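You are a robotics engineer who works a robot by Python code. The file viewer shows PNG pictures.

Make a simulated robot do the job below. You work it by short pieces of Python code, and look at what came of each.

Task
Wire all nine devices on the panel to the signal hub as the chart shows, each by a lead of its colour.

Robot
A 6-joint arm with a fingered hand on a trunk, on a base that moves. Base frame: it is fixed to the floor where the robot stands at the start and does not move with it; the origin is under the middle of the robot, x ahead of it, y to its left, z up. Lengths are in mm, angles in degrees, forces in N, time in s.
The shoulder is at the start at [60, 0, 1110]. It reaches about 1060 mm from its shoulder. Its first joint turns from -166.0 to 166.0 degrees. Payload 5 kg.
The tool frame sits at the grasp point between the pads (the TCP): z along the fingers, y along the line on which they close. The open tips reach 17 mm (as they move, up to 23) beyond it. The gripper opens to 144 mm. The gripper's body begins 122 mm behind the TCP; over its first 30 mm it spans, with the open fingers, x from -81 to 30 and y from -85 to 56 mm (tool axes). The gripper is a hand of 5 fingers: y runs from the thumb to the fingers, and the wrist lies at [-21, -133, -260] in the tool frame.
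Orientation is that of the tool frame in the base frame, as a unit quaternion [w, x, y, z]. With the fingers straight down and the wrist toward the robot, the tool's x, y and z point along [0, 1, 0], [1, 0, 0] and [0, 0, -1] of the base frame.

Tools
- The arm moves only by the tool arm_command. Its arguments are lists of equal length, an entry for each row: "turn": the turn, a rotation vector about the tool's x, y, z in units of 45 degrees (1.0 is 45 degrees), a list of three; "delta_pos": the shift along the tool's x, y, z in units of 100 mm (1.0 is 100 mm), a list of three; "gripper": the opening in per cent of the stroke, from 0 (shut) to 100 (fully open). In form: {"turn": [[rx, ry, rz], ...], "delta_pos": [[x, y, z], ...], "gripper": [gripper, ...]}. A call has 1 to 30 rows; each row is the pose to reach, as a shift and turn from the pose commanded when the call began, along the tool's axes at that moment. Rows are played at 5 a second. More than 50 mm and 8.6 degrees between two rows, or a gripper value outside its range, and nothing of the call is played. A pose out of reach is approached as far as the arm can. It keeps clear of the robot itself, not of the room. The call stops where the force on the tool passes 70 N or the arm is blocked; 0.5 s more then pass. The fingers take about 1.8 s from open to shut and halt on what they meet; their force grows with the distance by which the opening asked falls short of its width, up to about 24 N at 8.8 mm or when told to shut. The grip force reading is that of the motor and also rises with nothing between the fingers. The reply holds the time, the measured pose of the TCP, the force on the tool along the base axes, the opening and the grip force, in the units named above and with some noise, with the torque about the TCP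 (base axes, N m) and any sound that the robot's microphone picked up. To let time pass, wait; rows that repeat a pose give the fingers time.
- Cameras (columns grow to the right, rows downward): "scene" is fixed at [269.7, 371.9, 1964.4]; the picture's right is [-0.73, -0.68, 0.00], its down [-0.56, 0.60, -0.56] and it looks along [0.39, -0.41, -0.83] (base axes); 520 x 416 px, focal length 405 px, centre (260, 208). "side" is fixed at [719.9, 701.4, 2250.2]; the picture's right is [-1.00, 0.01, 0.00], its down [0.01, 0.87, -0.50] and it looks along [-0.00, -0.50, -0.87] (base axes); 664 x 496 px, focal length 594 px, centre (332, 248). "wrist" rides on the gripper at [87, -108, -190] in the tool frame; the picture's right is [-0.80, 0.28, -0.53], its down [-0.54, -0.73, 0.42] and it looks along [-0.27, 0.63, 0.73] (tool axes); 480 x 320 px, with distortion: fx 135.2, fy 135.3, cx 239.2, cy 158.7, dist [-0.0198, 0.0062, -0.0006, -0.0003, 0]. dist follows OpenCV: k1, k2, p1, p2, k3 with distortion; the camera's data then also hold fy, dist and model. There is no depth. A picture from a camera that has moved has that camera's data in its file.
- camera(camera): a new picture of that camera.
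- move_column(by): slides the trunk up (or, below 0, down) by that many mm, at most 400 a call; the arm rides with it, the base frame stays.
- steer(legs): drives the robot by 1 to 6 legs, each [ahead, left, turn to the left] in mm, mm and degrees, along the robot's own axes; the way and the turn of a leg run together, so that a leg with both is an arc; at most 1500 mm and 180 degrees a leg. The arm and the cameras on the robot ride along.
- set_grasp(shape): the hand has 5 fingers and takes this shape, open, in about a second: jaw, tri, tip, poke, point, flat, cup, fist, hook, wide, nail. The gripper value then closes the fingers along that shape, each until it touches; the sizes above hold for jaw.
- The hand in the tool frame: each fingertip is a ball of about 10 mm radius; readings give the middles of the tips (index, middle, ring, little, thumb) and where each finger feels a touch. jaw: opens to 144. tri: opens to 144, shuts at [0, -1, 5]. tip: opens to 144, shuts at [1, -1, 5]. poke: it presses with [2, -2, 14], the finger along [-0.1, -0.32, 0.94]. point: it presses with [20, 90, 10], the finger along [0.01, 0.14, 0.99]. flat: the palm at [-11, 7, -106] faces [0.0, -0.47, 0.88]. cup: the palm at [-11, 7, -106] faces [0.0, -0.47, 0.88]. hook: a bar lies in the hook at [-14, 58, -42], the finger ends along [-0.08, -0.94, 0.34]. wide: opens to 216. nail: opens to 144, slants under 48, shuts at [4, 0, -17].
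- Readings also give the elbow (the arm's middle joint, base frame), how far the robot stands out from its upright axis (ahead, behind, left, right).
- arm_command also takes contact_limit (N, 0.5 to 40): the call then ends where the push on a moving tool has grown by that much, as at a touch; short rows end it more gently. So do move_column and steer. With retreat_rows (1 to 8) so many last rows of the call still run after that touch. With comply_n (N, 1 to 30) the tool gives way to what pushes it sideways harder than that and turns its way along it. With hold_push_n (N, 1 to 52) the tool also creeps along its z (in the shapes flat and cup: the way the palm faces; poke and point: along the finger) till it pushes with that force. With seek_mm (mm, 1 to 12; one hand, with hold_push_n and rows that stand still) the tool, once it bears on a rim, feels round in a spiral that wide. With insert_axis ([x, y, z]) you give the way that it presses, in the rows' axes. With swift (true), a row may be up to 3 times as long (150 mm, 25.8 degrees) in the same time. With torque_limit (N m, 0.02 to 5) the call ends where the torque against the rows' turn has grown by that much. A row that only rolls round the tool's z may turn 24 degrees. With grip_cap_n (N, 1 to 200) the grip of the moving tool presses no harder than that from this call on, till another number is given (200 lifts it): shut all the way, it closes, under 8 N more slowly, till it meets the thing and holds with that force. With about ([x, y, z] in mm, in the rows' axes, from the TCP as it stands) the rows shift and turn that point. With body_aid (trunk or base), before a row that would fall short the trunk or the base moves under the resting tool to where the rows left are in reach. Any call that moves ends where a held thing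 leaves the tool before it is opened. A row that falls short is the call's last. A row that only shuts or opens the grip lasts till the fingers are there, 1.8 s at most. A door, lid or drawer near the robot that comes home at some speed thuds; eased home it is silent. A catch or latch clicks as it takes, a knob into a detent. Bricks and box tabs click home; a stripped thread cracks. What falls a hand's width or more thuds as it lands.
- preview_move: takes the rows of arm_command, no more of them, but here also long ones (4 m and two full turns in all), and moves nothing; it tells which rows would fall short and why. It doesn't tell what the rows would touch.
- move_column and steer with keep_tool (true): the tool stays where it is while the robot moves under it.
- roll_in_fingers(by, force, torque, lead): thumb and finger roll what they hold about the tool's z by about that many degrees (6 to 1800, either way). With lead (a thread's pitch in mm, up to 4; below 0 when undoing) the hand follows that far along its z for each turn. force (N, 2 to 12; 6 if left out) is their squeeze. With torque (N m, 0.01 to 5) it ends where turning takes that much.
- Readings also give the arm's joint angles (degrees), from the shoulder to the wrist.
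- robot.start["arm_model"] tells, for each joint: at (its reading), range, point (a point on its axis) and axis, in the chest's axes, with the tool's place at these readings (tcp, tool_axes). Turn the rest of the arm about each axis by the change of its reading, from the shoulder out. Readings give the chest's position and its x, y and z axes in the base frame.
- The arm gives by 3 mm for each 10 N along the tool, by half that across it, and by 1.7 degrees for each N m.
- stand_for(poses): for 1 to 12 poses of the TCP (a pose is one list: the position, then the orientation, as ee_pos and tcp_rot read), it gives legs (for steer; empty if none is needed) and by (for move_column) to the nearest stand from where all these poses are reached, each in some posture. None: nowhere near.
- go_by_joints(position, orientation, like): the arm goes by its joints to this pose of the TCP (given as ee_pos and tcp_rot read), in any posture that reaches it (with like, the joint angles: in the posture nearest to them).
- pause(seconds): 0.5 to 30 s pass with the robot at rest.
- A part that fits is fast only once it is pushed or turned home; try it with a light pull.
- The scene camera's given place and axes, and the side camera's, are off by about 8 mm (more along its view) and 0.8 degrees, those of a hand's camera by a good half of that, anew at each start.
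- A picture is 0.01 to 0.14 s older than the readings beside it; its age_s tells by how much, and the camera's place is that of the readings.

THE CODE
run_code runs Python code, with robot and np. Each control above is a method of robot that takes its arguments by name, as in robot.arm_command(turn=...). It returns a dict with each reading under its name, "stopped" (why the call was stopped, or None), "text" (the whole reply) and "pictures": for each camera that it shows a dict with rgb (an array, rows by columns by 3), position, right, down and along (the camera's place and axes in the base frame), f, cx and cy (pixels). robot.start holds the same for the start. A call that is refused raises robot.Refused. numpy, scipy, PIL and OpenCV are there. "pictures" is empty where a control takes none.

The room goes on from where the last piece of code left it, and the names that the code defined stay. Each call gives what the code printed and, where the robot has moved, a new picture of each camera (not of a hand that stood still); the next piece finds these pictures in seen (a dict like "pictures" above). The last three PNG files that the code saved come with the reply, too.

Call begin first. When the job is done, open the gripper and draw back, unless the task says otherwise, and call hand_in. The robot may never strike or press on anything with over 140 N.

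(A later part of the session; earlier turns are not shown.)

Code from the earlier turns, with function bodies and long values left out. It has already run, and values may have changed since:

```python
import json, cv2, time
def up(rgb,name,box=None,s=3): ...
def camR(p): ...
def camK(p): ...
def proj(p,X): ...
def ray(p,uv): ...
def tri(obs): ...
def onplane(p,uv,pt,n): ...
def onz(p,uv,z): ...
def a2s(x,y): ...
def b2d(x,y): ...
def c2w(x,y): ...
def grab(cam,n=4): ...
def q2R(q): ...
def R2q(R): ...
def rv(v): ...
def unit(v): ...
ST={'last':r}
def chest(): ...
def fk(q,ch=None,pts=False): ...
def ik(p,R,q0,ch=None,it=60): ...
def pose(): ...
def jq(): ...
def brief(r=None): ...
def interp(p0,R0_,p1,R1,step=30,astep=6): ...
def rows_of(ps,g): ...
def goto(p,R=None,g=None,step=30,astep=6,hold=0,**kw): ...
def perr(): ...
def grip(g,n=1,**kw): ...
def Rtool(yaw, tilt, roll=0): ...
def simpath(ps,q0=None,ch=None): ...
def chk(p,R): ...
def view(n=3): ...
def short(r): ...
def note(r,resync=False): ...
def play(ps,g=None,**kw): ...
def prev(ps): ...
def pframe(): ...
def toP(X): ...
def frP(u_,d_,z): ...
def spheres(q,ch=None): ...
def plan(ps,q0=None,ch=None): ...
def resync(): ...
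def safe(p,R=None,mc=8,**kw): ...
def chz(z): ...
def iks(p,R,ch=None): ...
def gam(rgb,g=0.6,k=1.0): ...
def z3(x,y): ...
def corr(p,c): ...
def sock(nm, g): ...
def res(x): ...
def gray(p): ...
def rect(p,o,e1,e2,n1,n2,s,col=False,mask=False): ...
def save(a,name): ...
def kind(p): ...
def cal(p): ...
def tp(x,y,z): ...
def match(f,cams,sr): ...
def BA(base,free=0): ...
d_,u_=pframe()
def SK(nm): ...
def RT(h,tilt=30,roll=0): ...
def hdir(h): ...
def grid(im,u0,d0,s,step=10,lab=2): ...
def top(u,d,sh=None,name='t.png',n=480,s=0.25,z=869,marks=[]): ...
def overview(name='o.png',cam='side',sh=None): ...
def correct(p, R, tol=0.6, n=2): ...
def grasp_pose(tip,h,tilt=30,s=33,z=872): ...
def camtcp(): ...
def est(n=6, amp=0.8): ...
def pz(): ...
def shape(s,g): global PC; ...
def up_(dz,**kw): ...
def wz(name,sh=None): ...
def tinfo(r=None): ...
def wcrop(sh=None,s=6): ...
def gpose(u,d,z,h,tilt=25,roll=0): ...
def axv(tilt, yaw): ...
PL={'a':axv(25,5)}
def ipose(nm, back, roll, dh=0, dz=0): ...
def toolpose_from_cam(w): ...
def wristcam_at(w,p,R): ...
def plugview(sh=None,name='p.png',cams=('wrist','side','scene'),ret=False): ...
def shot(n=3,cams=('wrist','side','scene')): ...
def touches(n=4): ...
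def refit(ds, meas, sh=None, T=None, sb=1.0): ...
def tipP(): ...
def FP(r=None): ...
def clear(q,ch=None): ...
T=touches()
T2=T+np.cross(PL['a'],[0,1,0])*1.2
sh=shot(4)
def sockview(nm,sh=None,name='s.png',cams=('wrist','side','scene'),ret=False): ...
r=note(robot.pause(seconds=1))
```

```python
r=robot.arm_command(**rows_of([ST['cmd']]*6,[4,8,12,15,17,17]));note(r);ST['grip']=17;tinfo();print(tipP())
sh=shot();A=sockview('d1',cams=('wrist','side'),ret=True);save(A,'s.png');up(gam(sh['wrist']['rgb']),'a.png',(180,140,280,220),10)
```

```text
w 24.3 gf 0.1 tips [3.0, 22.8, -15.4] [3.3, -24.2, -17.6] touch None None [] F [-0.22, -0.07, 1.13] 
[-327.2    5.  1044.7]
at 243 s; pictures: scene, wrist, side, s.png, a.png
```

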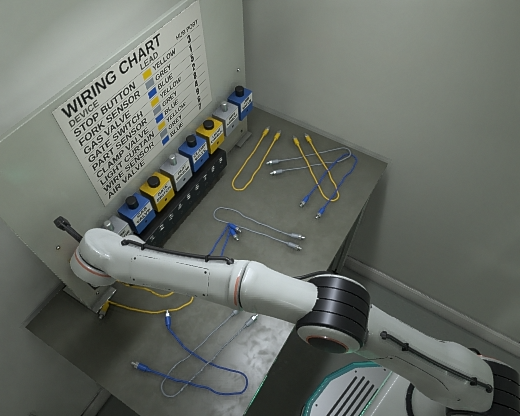

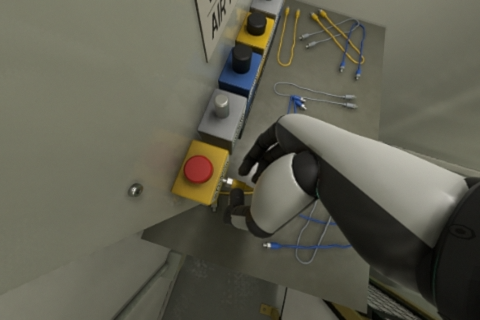

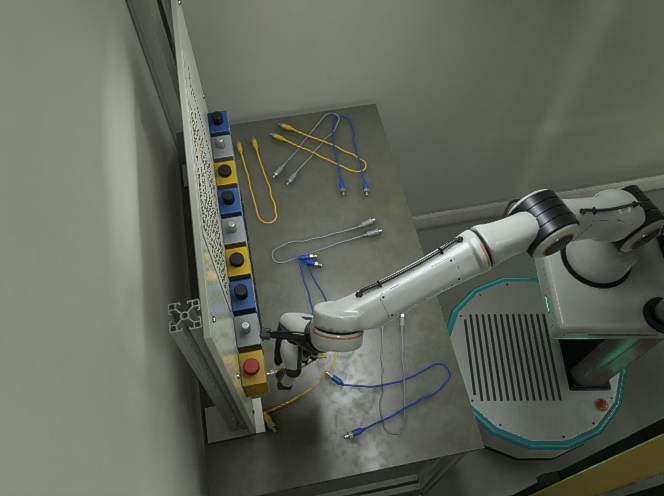

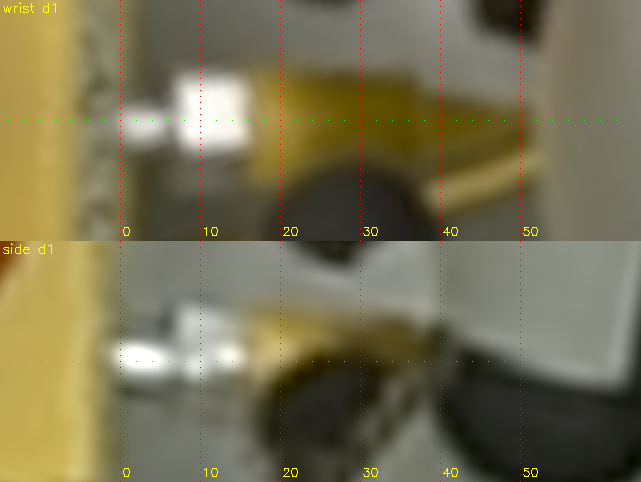

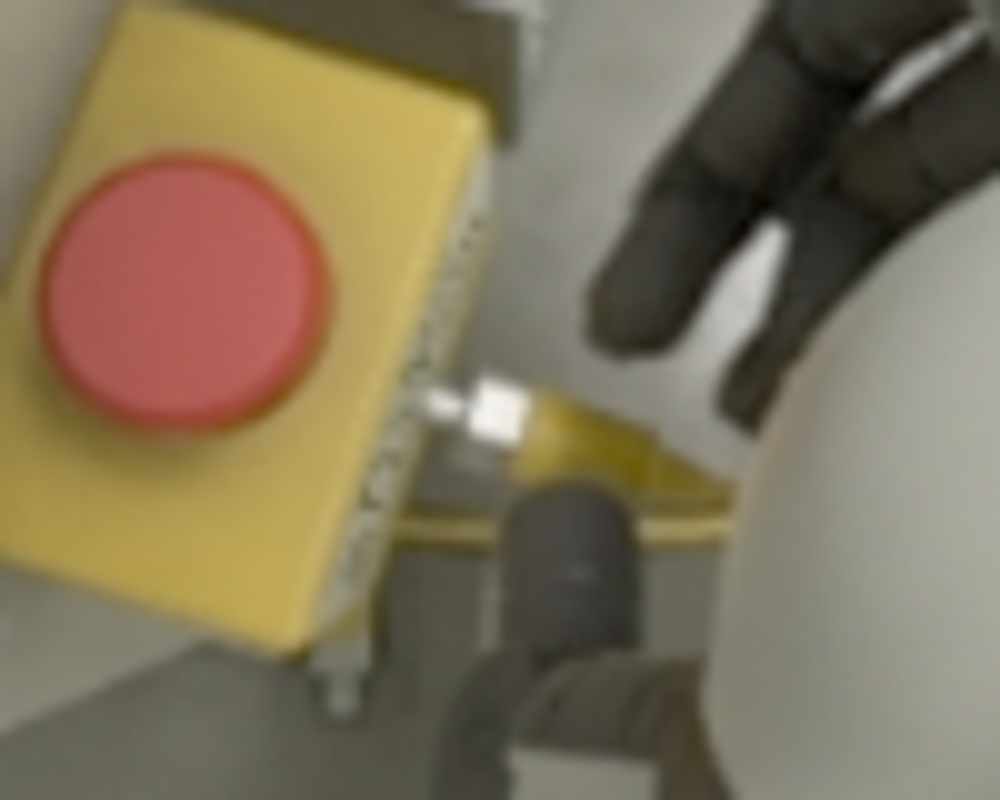

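```python
def spose(nm,back,tilt,roll,pc=None):
    R=RT(0,tilt,roll);pc=np.array([3.6,-1.0,-16.5]) if pc is None else pc
    return SK(nm)-d_*back-R@pc,R
p,R=spose('d1',28,24,25)
goto(p,R,step=3,hold=1);print(est(4,0.6));goto(p,R,hold=1);tinfo()
r=grip(0,4,grip_cap_n=30);tinfo();print(FP())
for k in range(1,13):
    r=goto(p+d_*k,R,hold=2);print(k,FP(),r['gripper_width'],r['gripper_force'],r.get('touch',[None])[0],[ (a,b) for a,b in r.items() if 'sound' in a or 'hear' in a], r['stopped'] or '')
    if r['stopped'] or FP()[1]<-14: break
print(r['text'])
sh=shot();sockview('d1',cams=('wrist','side'))
```

```text
[-0.1  2.3 -3.1]
w 24.3 gf 0.2 tips [3.0, 22.8, -15.4] [3.3, -24.2, -17.6] touch None None [] F [0.6, 0.0, -0.4] 
w 8.4 gf 23.9 tips [4.8, 12.5, -16.4] [3.2, -16.0, -19.1] touch [4.0, 6.8, -14.6] [3.1, -6.8, -16.4] [] F [-0.21, -0.68, 0.07] 
[ 0.6 -0.3  0.1]
1 [ 1.6 -0.9 -0.2] 8.3 24.0 [4.3, 6.9, -14.6] [] 
2 [ 2.2 -4.  -0.4] 8.3 23.7 [3.4, 6.9, -15.1] [] 
3 [ 2.  -6.7 -0.4] 8.3 24.2 [4.6, 7.2, -14.9] [] 
4 [ 2.  -9.   0.2] 8.2 24.0 [3.9, 6.3, -14.9] [] 
5 [  2.6 -10.9  -0.5] 8.5 24.0 [4.1, 7.4, -14.7] [] 
6 [  1.9 -11.7   0. ] 8.5 23.8 [3.7, 6.8, -14.7] [] 
7 [  2.4 -14.3  -0.5] 8.7 22.8 [4.6, 7.0, -15.3] [] 
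clock: 253.9
ee_pos: [823.5, 316.4, 1027.7]
tcp_rot: [-0.228, 0.955, 0.045, 0.184]
contact_force: [-13.2, -5.4, 0.0]
mean force: [-13.55, -5.01, -0.45]
torque: [0.07, -0.14, -0.11]
gripper_width: 8.7
gripper_force: 22.8
shape: nail
fingertips: [[4.8, 12.5, -16.4], [-11.4, -2.8, -82.5], [-36.2, -5.6, -92.4], [-52.9, -6.8, -99.9], [3.2, -16.0, -19.1]]
touch: [[4.6, 7.0, -15.3], -, -, -, [1.8, -7.1, -16.7]]
joint angles: [-26.4, 50.8, 0.0, 51.8, -41.9, 74.9, 104.5]
elbow: [325.8, 131.1, 1344.6]
joints allow a turn about the tool's z of: [20.0, -60.0]
trunk travel left (down, up): [-560.0, 30.0]
robot x, y, heading: [1.1, -0.5, 0.0]
stands out: [839.0, 319.0, 379.0, 319.0]
chest position: [0.8, 1.2, 1150.2]
chest axes: [[1.0, 0.0, -0.0006], [0.0, 1.0, -0.0009], [0.0006, 0.0009, 1.0]]
at 254 s; pictures: scene, wrist, side, s.png
```

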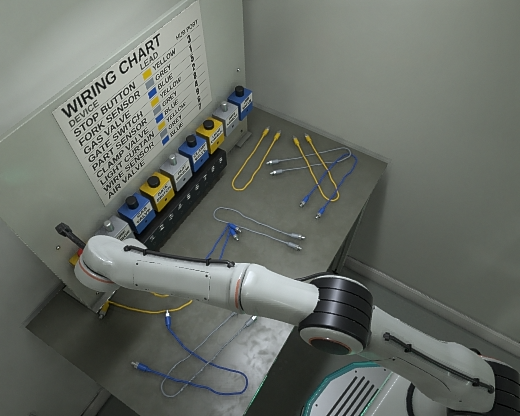

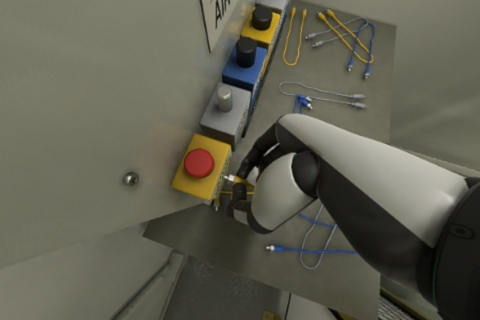

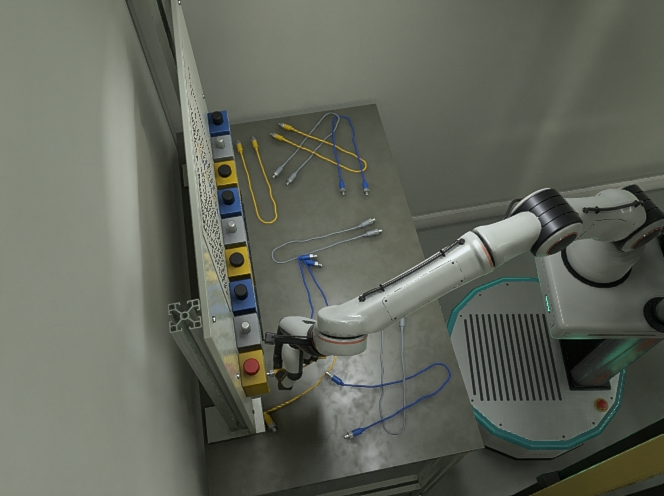

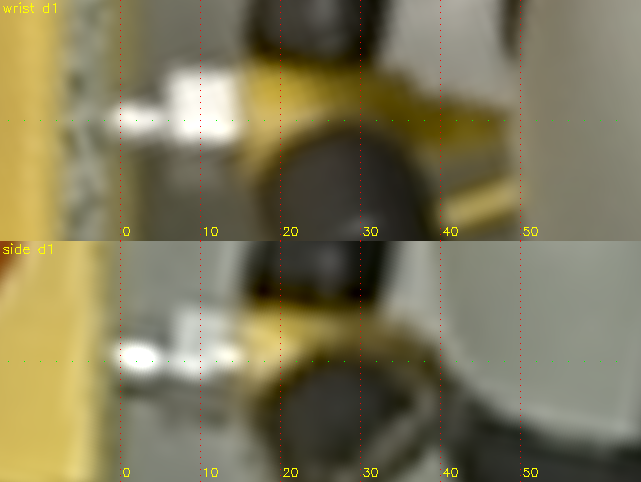

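```python
known=set(robot.start)|{'touch','mean force',"joints allow a turn about the tool's z of"}
def extra(r): return {k:v for k,v in r.items() if k not in known}
for k in range(8,18):
    r=goto(p+d_*k,R,hold=2);print(k,FP(),pz(),r['gripper_width'],r['gripper_force'],r.get('touch',[None])[0],extra(r), r['stopped'] or '')
    if r['stopped'] or FP()[1]<-27 or r['gripper_width']<5 or pz()[1]>-17: break
print(r['text'])
sh=shot();sockview('d1',cams=('wrist','side'))
```

```text
8 [  2.4 -15.5  -0.3] [-327.5  -24.4 1043.7] 8.8 23.7 [3.7, 6.5, -15.8] {} 
9 [  3.6 -16.3   0. ] [-326.9  -23.3 1043. ] 8.8 24.0 [3.5, 6.7, -15.6] {} 
10 [  3.5 -17.2  -0.3] [-326.5  -23.5 1044.6] 8.2 23.9 [3.9, 7.6, -14.7] {} 
11 [  4.2 -16.9   0. ] [-326.5  -23.  1044.8] 8.2 23.8 [4.8, 7.5, -15.3] {} 
12 [  4.  -17.5   0.2] [-325.8  -21.9 1044.6] 7.9 24.3 [3.6, 6.7, -14.7] {} 
13 [  4.7 -19.1   0.5] [-326.6  -21.8 1045.1] 8.3 23.9 [3.9, 7.9, -15.4] {} 
14 [  3.9 -19.8   0.5] [-327.2  -19.3 1045.3] 8.2 24.4 [4.5, 6.7, -13.7] {} 
15 [  4.7 -22.4   2. ] [-325.7  -21.1 1045.8] 8.7 23.9 [4.4, 6.3, -13.9] {} 
16 [  4.1 -24.7   0.1] [-326.4  -19.4 1044.8] 8.6 24.4 [5.5, 7.3, -14.3] {} 
17 [  3.9 -24.7   0.7] [-326.4  -19.4 1044.8] 8.6 23.9 [5.1, 7.7, -14.3] {} 
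clock: 261.4
ee_pos: [829.4, 316.2, 1029.3]
tcp_rot: [-0.229, 0.955, 0.044, 0.184]
contact_force: [-23.4, -7.5, 1.0]
mean force: [-23.52, -8.5, 0.72]
torque: [0.16, -0.27, -0.22]
gripper_width: 8.6
gripper_force: 23.9
shape: nail
fingertips: [[5.2, 12.9, -16.2], [-11.4, -2.8, -82.5], [-36.2, -5.6, -92.4], [-52.9, -6.8, -99.9], [-1.8, -14.0, -20.4]]
touch: [[5.1, 7.7, -14.3], -, -, -, [0.0, -5.7, -14.7]]
joint angles: [-26.2, 52.6, 0.0, 48.7, -42.1, 76.5, 103.4]
elbow: [333.7, 138.2, 1336.1]
joints allow a turn about the tool's z of: [10.0, -60.0]
trunk travel left (down, up): [-560.0, 30.0]
robot x, y, heading: [1.2, -0.5, 0.0]
stands out: [845.0, 319.0, 379.0, 319.0]
chest position: [-1.8, 0.9, 1150.8]
chest axes: [[1.0, 0.0, 0.0003], [0.0, 1.0, -0.0007], [-0.0003, 0.0007, 1.0]]
at 262 s; pictures: scene, wrist, side, s.png
```

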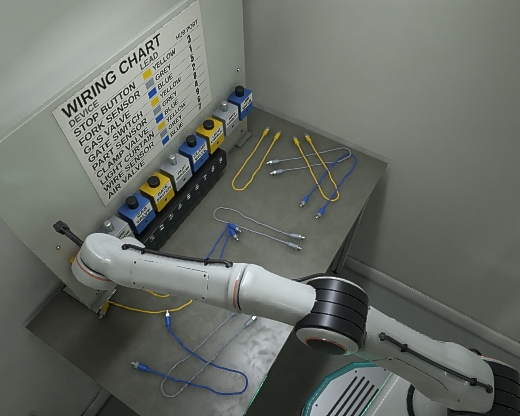

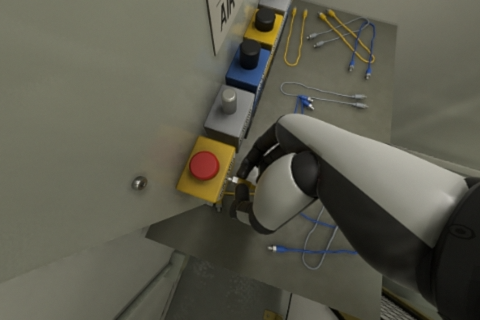

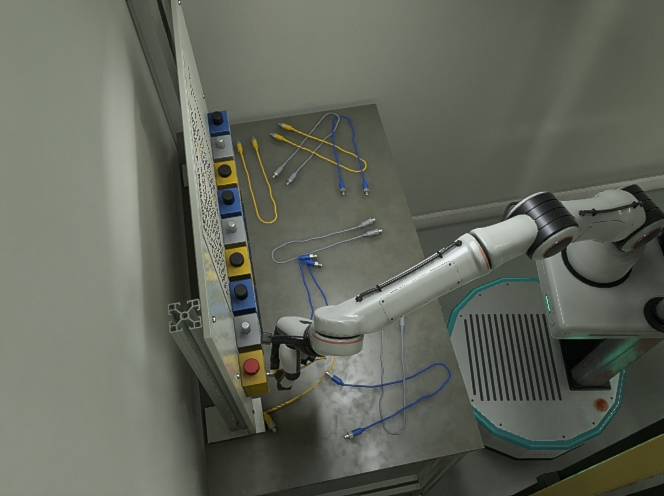

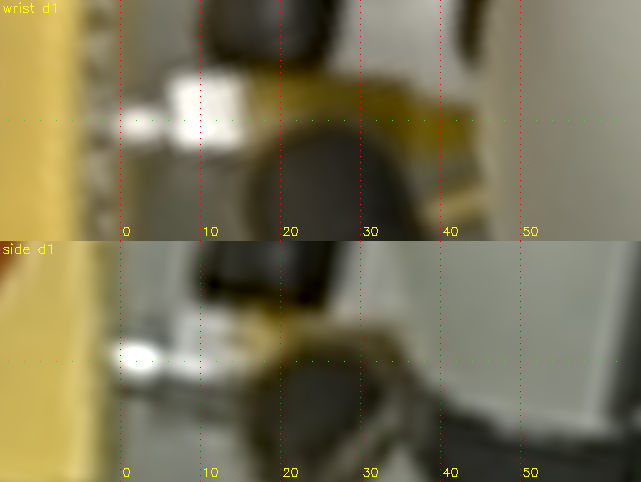

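```python
goto(p+d_*9,R,step=2,hold=1);print(FP())
grip(17,2);p,R=spose('d1',27,24,25);goto(p,R,step=3,hold=1);print(est(4,0.6));goto(p,R,hold=1)
r=grip(0,4);tinfo();print(FP())
for k in np.arange(1,6,1.):
    r=goto(p-d_*k,R,hold=2);print(k,FP(),pz(),r['gripper_width'],r['gripper_force'],extra(r), r['stopped'] or '')
    if r['stopped'] or FP()[1]>6: break
sh=shot();sockview('d1',cams=('wrist','side'))
```

```text
[ 3.9 -7.9  1.1]
[-0.9  1.1 -0.5]
w 7.9 gf 24.2 tips [4.6, 13.0, -16.0] [3.0, -16.3, -18.8] touch [4.2, 6.6, -14.5] [2.7, -7.4, -16.8] [] F [0.13, -0.18, -0.07] 
[ 0.2  0.1 -0.1]
1.0 [-0.   4.5  0.1] [-325.3  -26.5 1044.3] 7.8 23.9 {} 
2.0 [ 0.5  3.2 -0.2] [-326.2  -27.2 1045.3] 7.8 23.7 {} 
3.0 [ 0.3  0.5 -0.2] [-325.2  -29.4 1044.7] 7.8 24.3 {} 
4.0 [1.1 0.3 0.3] [-325.4  -31.3 1044.9] 7.6 24.1 {} 
5.0 [-0.   0.3 -0. ] [-326.6  -32.1 1044.7] 7.6 24.3 {}
at 276 s; pictures: scene, wrist, side, s.png
```

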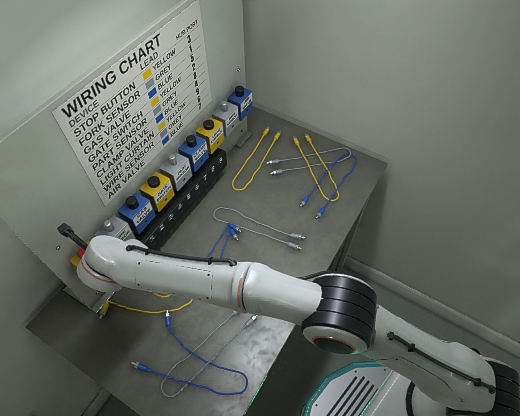

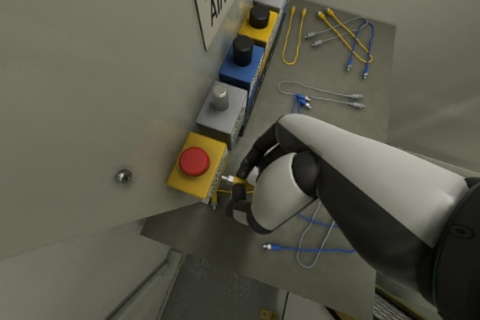

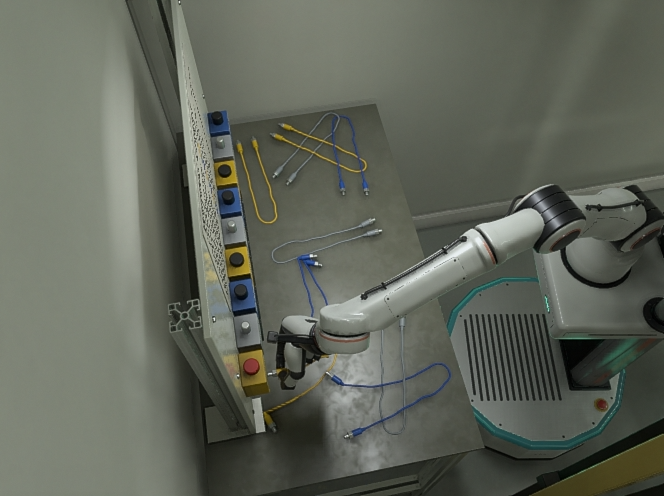

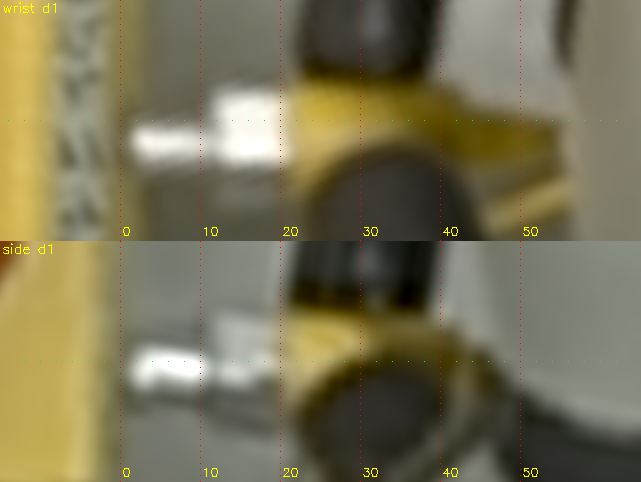

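```python
goto(p-d_*18,R,step=4,hold=1);print(est(6))
T=touches();print(T)
PL['a']=axv(24,0);PL['tip']=np.array([3.6,-1.0,-16.5])+PL['a']*31
sh=shot(4);plugview(cams=('wrist','side'))
```

```text
[ 0.6 -0.5  1.1]
[[  4.    6.  -14.9]
 [  2.9  -8.3 -15.9]]
at 283 s; pictures: scene, wrist, side, p.png
```

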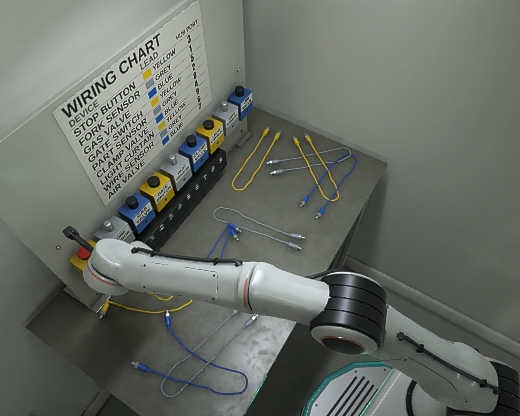

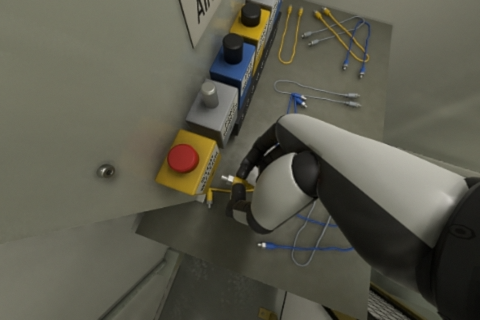

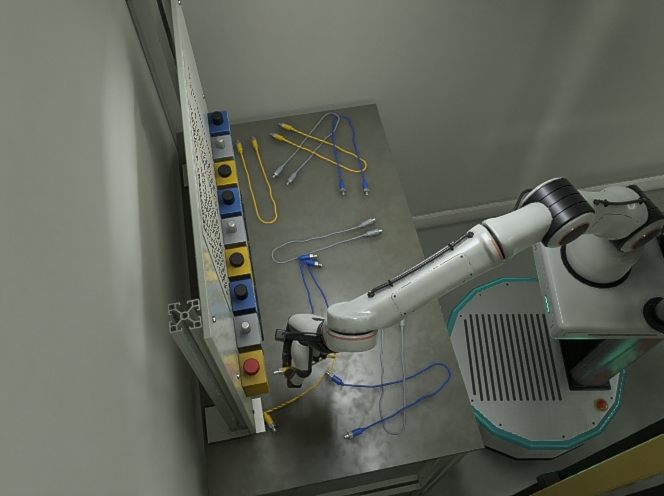

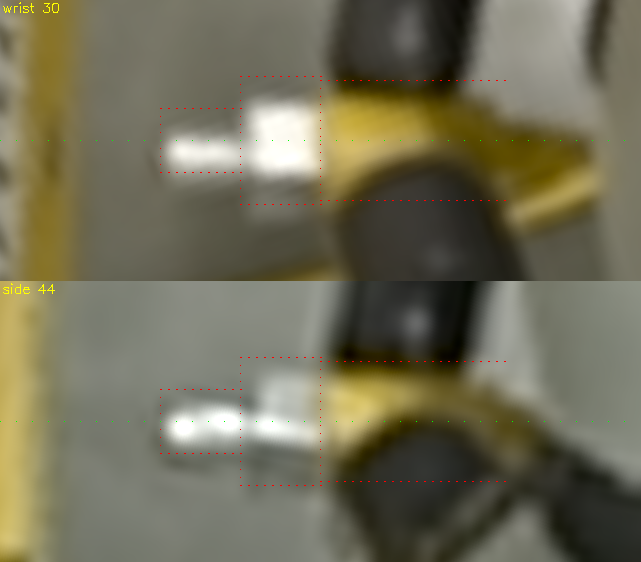

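```python
refit(0.5,{'wrist':[(5,-1.8),(15,-2.0),(53,-2.8)],'side':[(5,-0.8),(48,-2)]},T=T)
goto(*ipose('d1',8,25),hold=1);print(est(4));goto(*ipose('d1',3,25),hold=1)
for k in np.arange(-2,9,0.5):
    r=goto(*ipose('d1',-k,25),hold=2);print(k,FP(),tipP(),r['gripper_width'],extra(r), r['stopped'] or '')
    if r['stopped'] or FP()[1]<-10: break
sh=shot();sockview('d1',cams=('wrist','side'))
```

```text
dy,dz [-0.9  1.1] bias [-0.2  0.6] tip [31.  -1.9 -3.1] tilt 22.0 yaw -0.1
[-0.2 -0.1 -0.3]
-2.0 [-0.2 -0.2 -0. ] [-328.5   -1.4 1044.4] 7.2 {} 
-1.5 [ 0.3 -0.1  0.4] [-328.5   -1.4 1044.6] 7.2 {} 
-1.0 [0.2 0.1 0.1] [-328.5   -1.3 1044.6] 7.8 {} 
-0.5 [-0.8 -0.5  0.2] [-328.4   -0.9 1043.7] 7.2 {} 
0.0 [-0.5 -0.5  0.1] [-328.4   -0.8 1043.7] 7.2 {} 
0.5 [-1.  -1.9  0.2] [-328.3    0.9 1043.3] 7.1 {} 
1.0 [-0.9 -2.6 -0.3] [-328.2    1.  1043.3] 7.1 {} 
1.5 [-1.2 -1.6  0.8] [-328.     1.  1043.4] 7.1 {} 
2.0 [-0.6 -2.3  0. ] [-327.1    1.8 1043.9] 6.5 {} 
2.5 [-0.6 -3.5  0.4] [-326.9    3.2 1044.3] 6.5 {} 
3.0 [-0.1 -4.3  0.4] [-326.9    3.3 1044.3] 6.5 {} 
3.5 [-0.  -3.9  0.1] [-326.9    3.3 1044.3] 6.5 {} 
4.0 [-0.7 -4.6 -0.2] [-327.1    2.7 1043.6] 6.5 {} 
4.5 [ 0.5 -5.1 -0.3] [-327.1    2.7 1043.6] 6.5 {} 
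5.0 [ 0.1 -5.8 -0. ] [-327.     3.9 1043.4] 6.5 {} 
5.5 [ 0.3 -6.4  1.1] [-326.9    4.2 1043.2] 6.5 {} 
6.0 [ 0.1 -9.1  0.8] [-326.8    4.5 1043.8] 6.5 {} 
6.5 [  0.9 -10.5   1.8] [-327.     4.7 1043.5] 6.5 {}
at 300 s; pictures: scene, wrist, side, s.png
```

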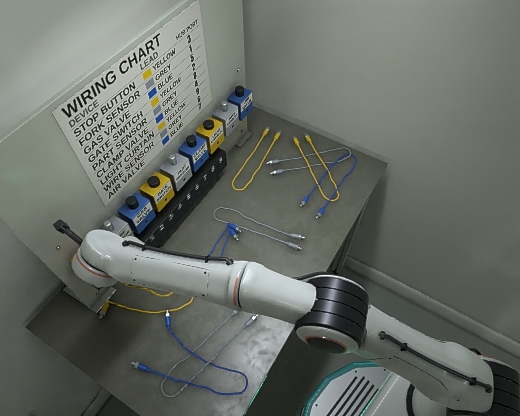

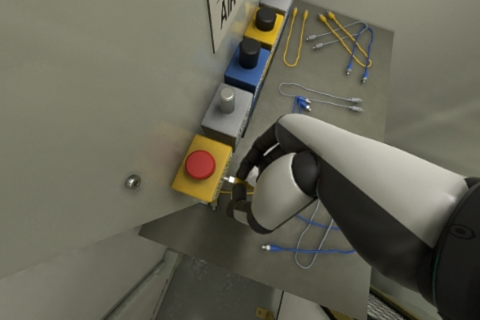

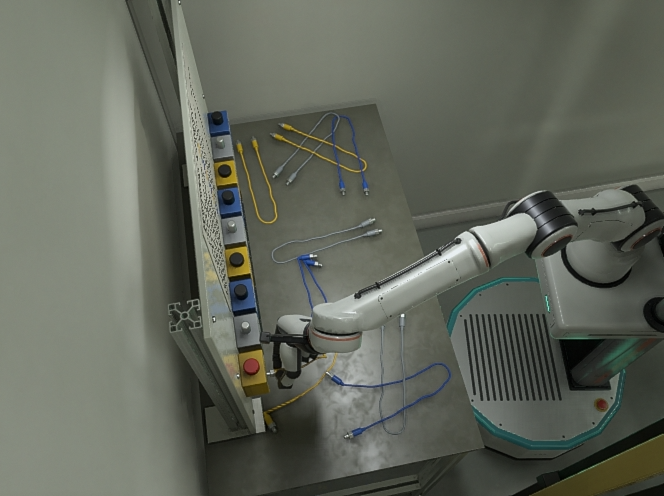

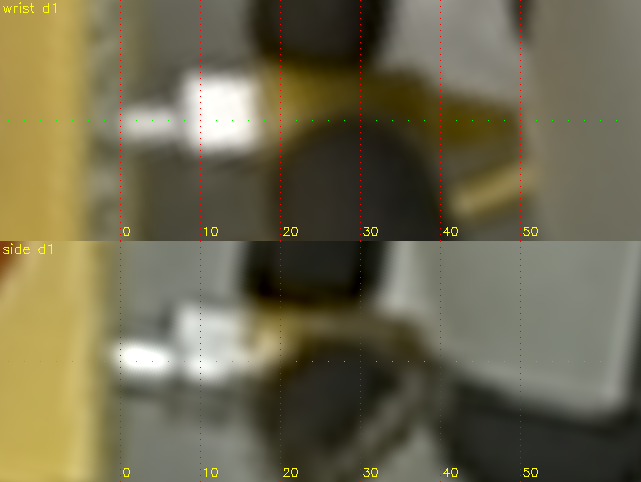

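```python
for roll in range(-20,100,10):
    p,R=ipose('d1',-6,roll);q,e=ik(p,R,jq());print(roll,q,round(e,1),{k:round(v) for k,v in clear(q).items()})
def TQ(r=None):
    r=r or ST['last'];pm,Rm=pose();f=np.array(r.get('mean force',r['contact_force']))
    t=np.array(r['torque'])+np.cross(pm-(pm+Rm@PL['tip']),f)/1000;return round(float(t@d_),3)
for roll in range(30,70,5):
    r=goto(*ipose('d1',-6.3,roll),astep=2.5,hold=2);print(roll,FP(),tipP(),TQ(),r['gripper_width'],extra(r), r['stopped'] or '')
    if r['stopped'] or short(r) or np.linalg.norm(FP())>18: break
sh=shot();sockview('d1',cams=('wrist','side'))
```

```text
-20 [ -38.1   84.9    0.     2.  -101.4  120.5   73.7] 12.2 {'table': 166, 'dev': 28, 'hub': 122, 'chart': 75, 'wall': 726, 'back': 157}
-10 [-36.1  77.2   0.   11.8 -88.5 113.1  81.9] 0.2 {'table': 176, 'dev': 16, 'hub': 117, 'chart': 63, 'wall': 720, 'back': 145}
0 [-33.6  64.7   0.   31.1 -73.2  99.9  94.3] 0.0 {'table': 183, 'dev': 16, 'hub': 110, 'chart': 52, 'wall': 710, 'back': 145}
10 [-30.7  58.6   0.   39.3 -60.5  90.7  98.6] 0.0 {'table': 177, 'dev': 16, 'hub': 103, 'chart': 42, 'wall': 699, 'back': 145}
20 [-27.5  54.2   0.   45.5 -47.8  82.4 100. ] 0.0 {'table': 169, 'dev': 16, 'hub': 93, 'chart': 42, 'wall': 689, 'back': 145}
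30 [-24.1  51.    0.   50.5 -34.9  75.2  98.8] 0.0 {'table': 162, 'dev': 16, 'hub': 84, 'chart': 42, 'wall': 679, 'back': 145}
40 [-20.5  48.9   0.   54.5 -21.4  69.5  95.1] 0.0 {'table': 154, 'dev': 16, 'hub': 77, 'chart': 42, 'wall': 669, 'back': 145}
50 [-17.   48.    0.   57.6  -7.6  65.6  89.2] 0.0 {'table': 146, 'dev': 16, 'hub': 73, 'chart': 42, 'wall': 660, 'back': 145}
60 [-13.7  48.1   0.   60.    6.3  64.   81.4] 0.0 {'table': 135, 'dev': 16, 'hub': 72, 'chart': 42, 'wall': 652, 'back': 145}
70 [-10.6  49.2   0.   61.7  19.3  64.7  72.9] 0.0 {'table': 125, 'dev': 16, 'hub': 65, 'chart': 42, 'wall': 644, 'back': 145}
80 [-8.  51.3  0.  62.5 30.9 67.5 64.3] 0.0 {'table': 117, 'dev': 16, 'hub': 60, 'chart': 42, 'wall': 625, 'back': 145}
90 [-5.9 54.2  0.  62.7 40.7 72.1 56.4] 0.0 {'table': 110, 'dev': 15, 'hub': 54, 'chart': 42, 'wall': 599, 'back': 145}
30 [ 0.  -7.7  0. ] [-328.1    5.7 1042.8] -0.044 6.5 {} 
35 [ 0.5 -7.7 -0.1] [-326.1    4.9 1043.9] -0.036 6.3 {} 
40 [ 0.6 -7.   0.6] [-327.4    6.2 1043.3] -0.081 6.2 {} 
45 [-0.2 -7.7  1.4] [-326.4    5.  1044.1] -0.08 6.2 {} 
50 [-0.3 -7.5  1.4] [-327.1    5.7 1044.2] -0.029 6.8 {} 
55 [-0.6 -4.5  0.9] [-326.9    6.1 1044.1] -0.037 6.7 {} 
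60 [-0.8 -6.9  0.9] [-327.7    5.6 1044.6] -0.064 6.8 {} 
65 [-0.2 -7.7  2.2] [-327.3    6.9 1046.2] -0.08 6.7 {}
at 308 s; pictures: scene, wrist, side, s.png
```

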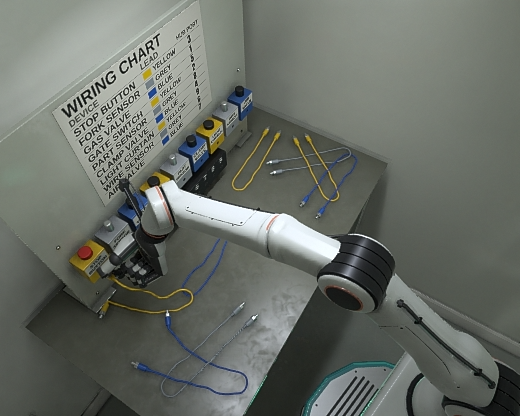

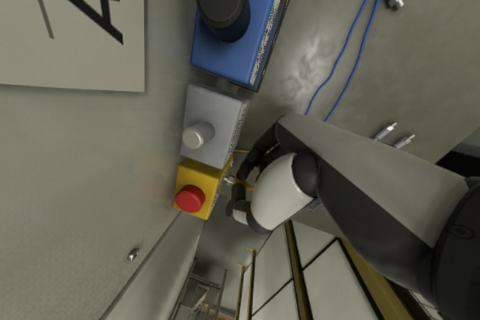

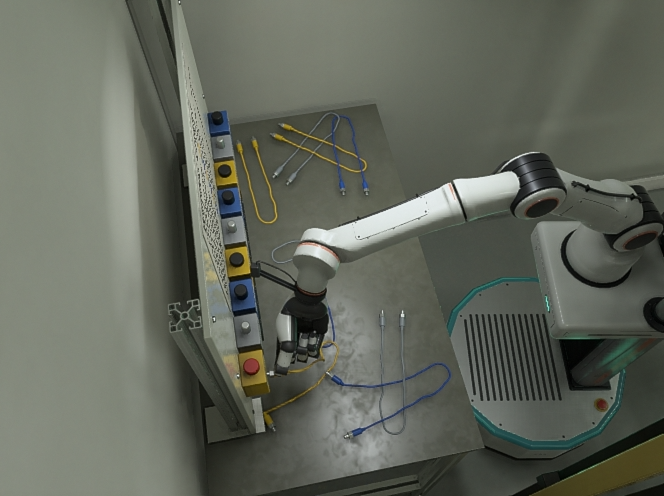

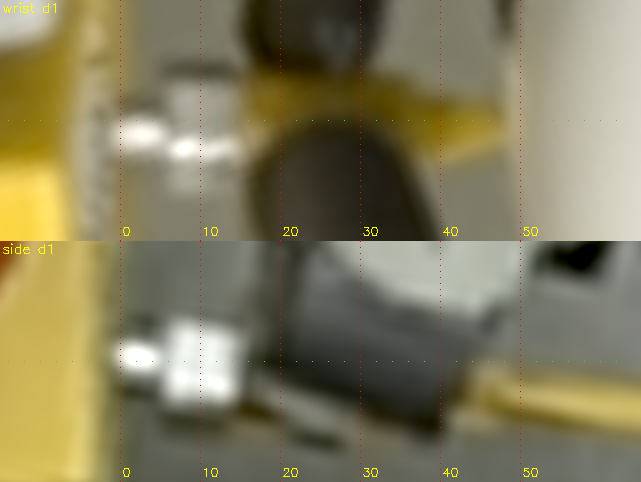

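```python
dep=7.5;L=[]
for roll in list(range(70,95,5))+list(range(80,-1,-10)):
    r=goto(*ipose('d1',-dep,roll),astep=2.5,hold=2);print(roll,round(dep,1),FP(),tipP(),TQ(),r['gripper_width'],extra(r), r['stopped'] or '')
    if r['stopped'] or short(r) or np.linalg.norm(FP())>20: break
    dep+=np.clip((10+FP()[1])*0.25,-1,1)
    if roll in (90,30,0): sh=shot();L.append(sockview('d1',cams=('wrist','side'),ret=True))
save(np.hstack(L),'s.png')
```

```text
70 7.5 [ -1.2 -11.1   1.4] [-327.9    6.3 1043.6] -0.009 6.7 {} 
75 7.2 [-0.8 -7.6  1.8] [-326.7    7.  1044.5] -0.07 6.7 {} 
80 7.8 [-0.8 -8.9  1.8] [-327.7    7.8 1045.5] -0.012 6.5 {} 
85 8.1 [-1.4 -7.8  2.2] [-327.     6.6 1046.2] -0.079 6.4 {} 
90 8.6 [ -0.2 -10.5   2.9] [-327.7    7.8 1044.9] -0.091 6.4 {} 
80 8.5 [ 0.7 -8.7  1.2] [-327.3    8.1 1044.6] 0.023 6.4 {} 
70 8.8 [ 0.2 -8.6  2.1] [-326.2    9.4 1045.2] 0.017 6.5 {} 
60 9.2 [ 0.2 -6.4  2.9] [-327.1    8.9 1046. ] 0.04 6.5 {} 
50 10.1 [-0.3 -9.8  2.9] [-328.     8.2 1044.7] -0.006 6.4 {} 
40 10.1 [-0.6 -7.4  3.7] [-327.1   10.  1046. ] 0.05 6.4 {} 
30 10.7 [-0.6 -7.8  2.6] [-326.4   10.  1045.6] -0.005 6.3 {'heard': 'snap'} 
20 11.3 [-0.8 -7.7  3.5] [-328.    10.3 1044.8] 0.016 6.4 {} 
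10 11.9 [ -1.7 -10.2   3.4] [-327.5   10.9 1046.8] 0.034 6.5 {} 
0 11.8 [ -1.7 -11.1   2.9] [-329.2   10.9 1047.6] 0.067 6.5 {}
at 327 s; pictures: scene, wrist, side, s.png
```

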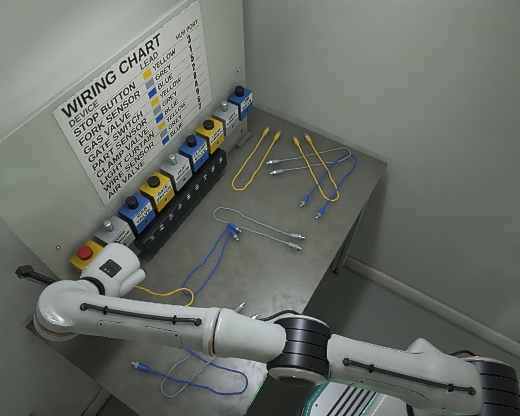

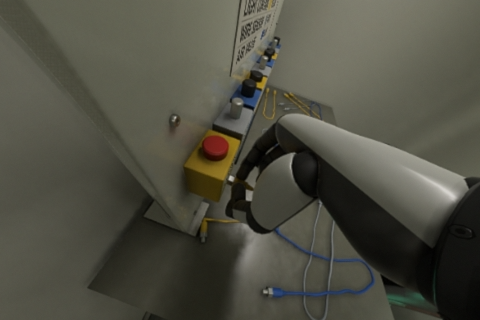

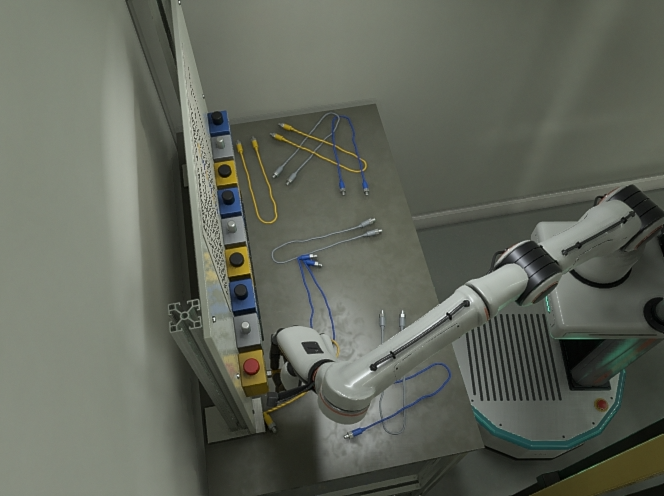

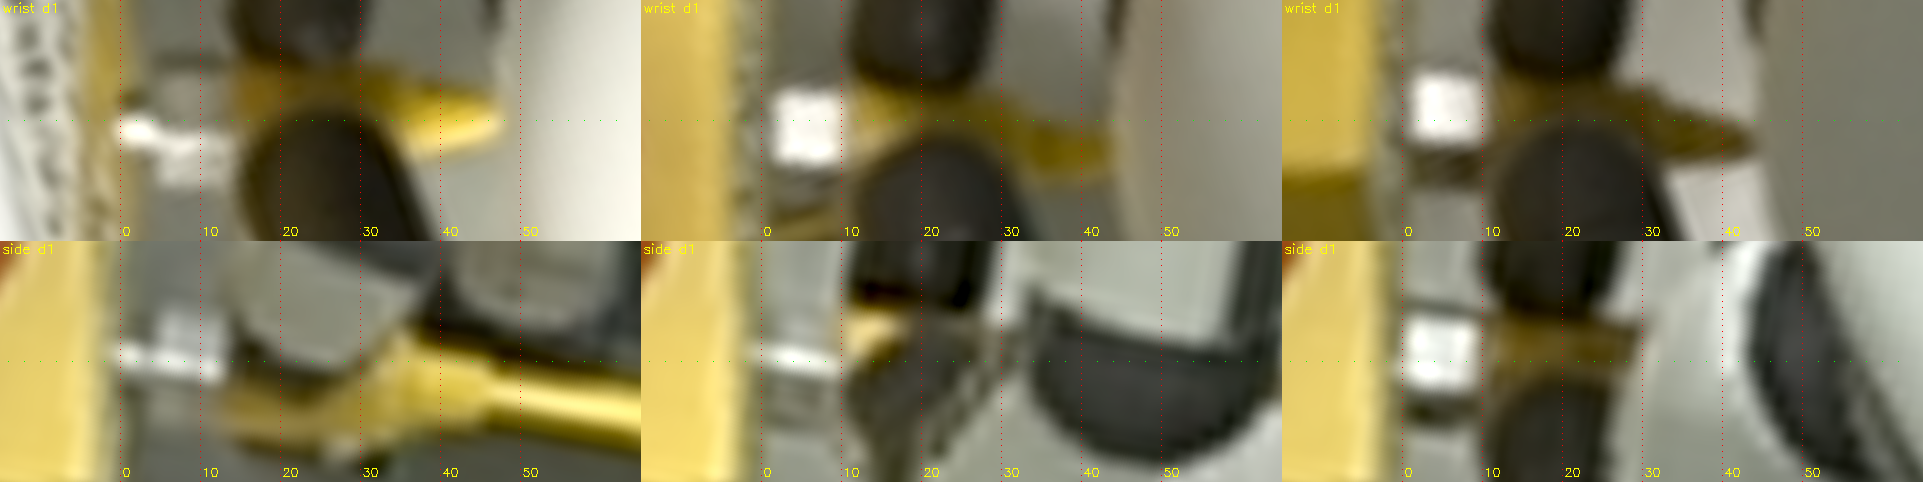

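```python
for roll in (10,20):
    r=goto(*ipose('d1',-dep,roll),astep=2.5,hold=2);print(roll,round(dep,1),FP(),tipP(),extra(r))
for k in np.arange(1,7,.7):
    r=goto(*ipose('d1',-dep+k,20),hold=2);print(round(k,1),FP(),tipP(),extra(r))
    if FP()[1]>6.5: break
r=goto(*ipose('d1',-dep,20),step=1,hold=2);print(FP(),tipP(),extra(r))
r=goto(*ipose('d1',-dep+2.5,20),step=1,hold=2);print(FP(),tipP(),extra(r))
grip(18,2);tinfo()
pc,Rc=ST['cmd'];upv=-np.cross(Rc@PL['a'],Rc[:,1])
goto(pc+upv*25-d_*5,step=6,hold=1);print(FP())
sh=shot();sockview('d1',cams=('wrist','side'))
goto(pc+upv*40-d_*100,step=15);sh=shot();overview()
```

```text
10 11.6 [-0.6 -9.2  2.6] [-327.8   10.9 1046.3] {}
20 11.6 [-0.8 -6.5  3.1] [-327.7   11.1 1045.8] {}
1.0 [-0.7 -5.7  3.9] [-327.7   11.  1045.8] {}
1.7 [ 0.3 -4.4  3.7] [-327.8   10.8 1045.7] {}
2.4 [-0.3 -1.3  2.2] [-327.7    9.8 1046.5] {}
3.1 [-0.   1.4  2.3] [-328.     9.3 1046.3] {}
3.8 [0.1 1.6 2.9] [-328.1    9.5 1046. ] {}
4.5 [-0.7  5.4  2.6] [-328.     9.  1045.9] {}
5.2 [-1.7  7.8  2.7] [-326.9    8.7 1045.3] {}
[-1.  -8.2  3.2] [-327.5   10.3 1045.6] {}
[-0.8 -0.9  1.4] [-327.4    9.9 1045.7] {}
w 26.9 gf 0.0 tips [3.4, 24.5, -15.7] [3.4, -24.0, -18.1] touch None None [] F [-0.3, 0.05, 0.84] 
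[-0.6  0.2  0.5]
at 343 s; pictures: scene, wrist, side, s.png, o.png
```

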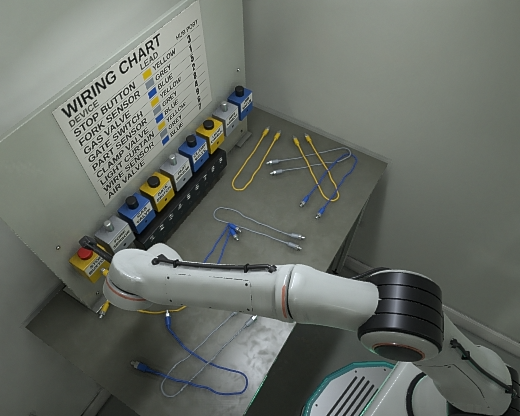

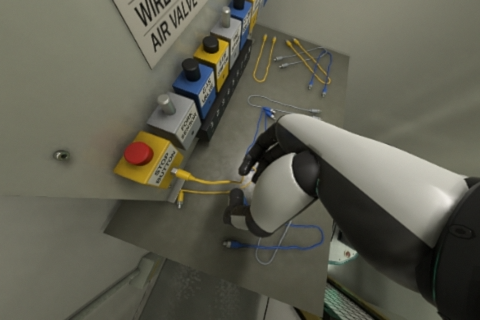

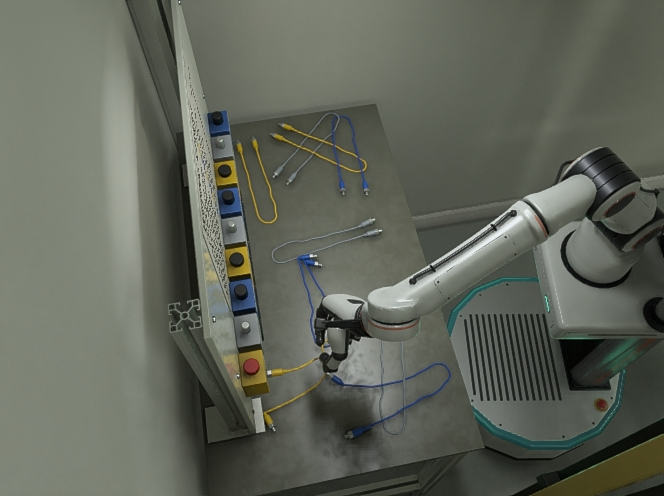

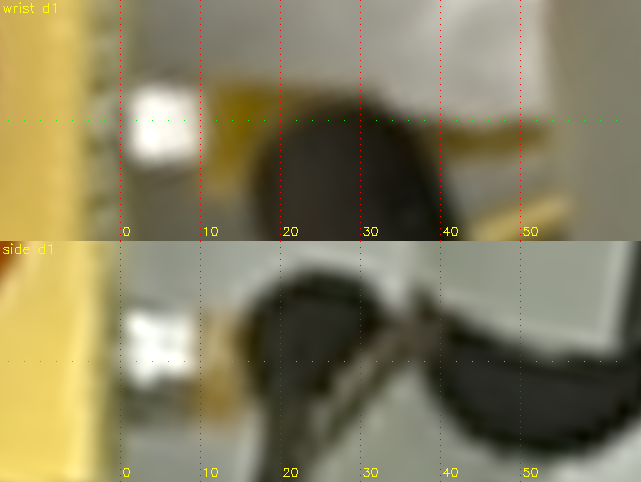

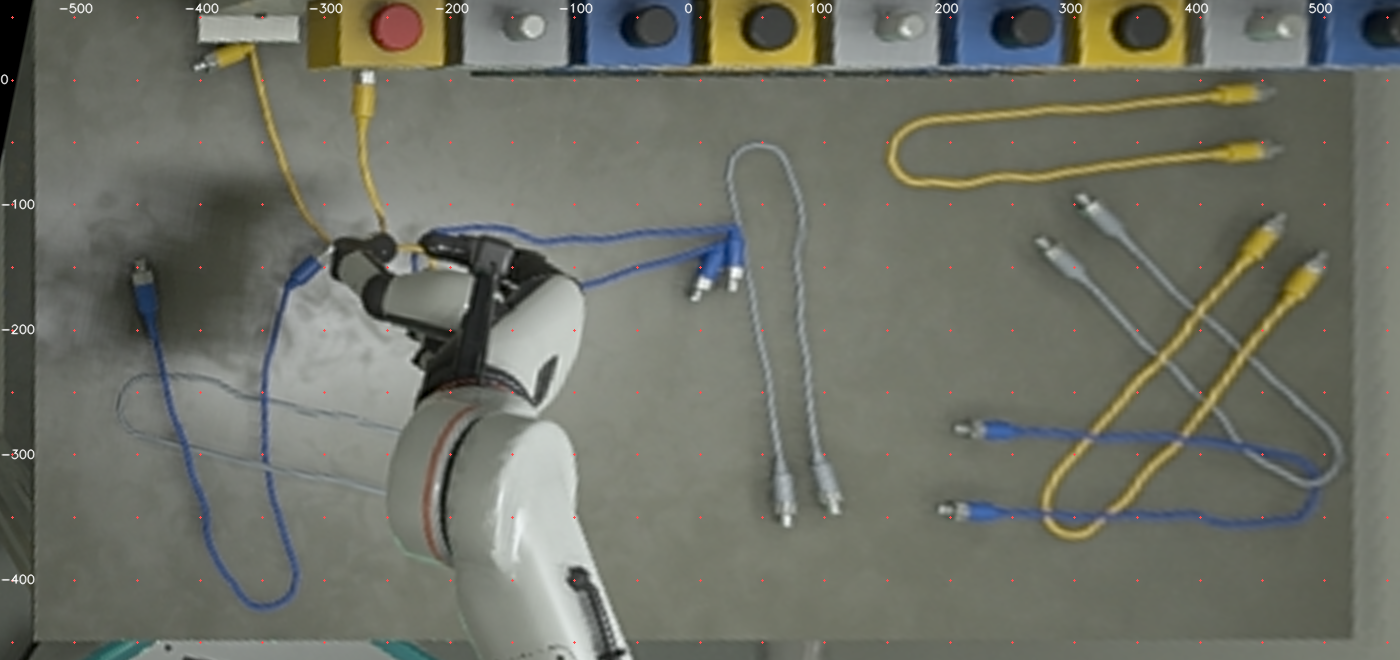

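```python
safe(*gpose(-250,-220,1120,30,10,0),step=25)
safe(*gpose(0,-260,1130,85,10,0),step=30,hold=1)
sh=shot();overview();up(gam(sh['scene']['rgb'],.8),'a.png',(60,200,280,416),5);up(gam(sh['wrist']['rgb'],.8),'b.png',(0,60,260,320),4);brief()
```

```text
t 348.5 p [652.4, -55.5, 1112.0] F [0.7, -0.1, 1.1] w 26.8 gf 0.1 q [16.2, 9.0, 0.0, 104.7, 22.5, 45.2, -52.2]  {'mean force': [-0.01, -0.15, -0.27]}
at 349 s; pictures: scene, wrist, side, o.png, a.png, b.png
```

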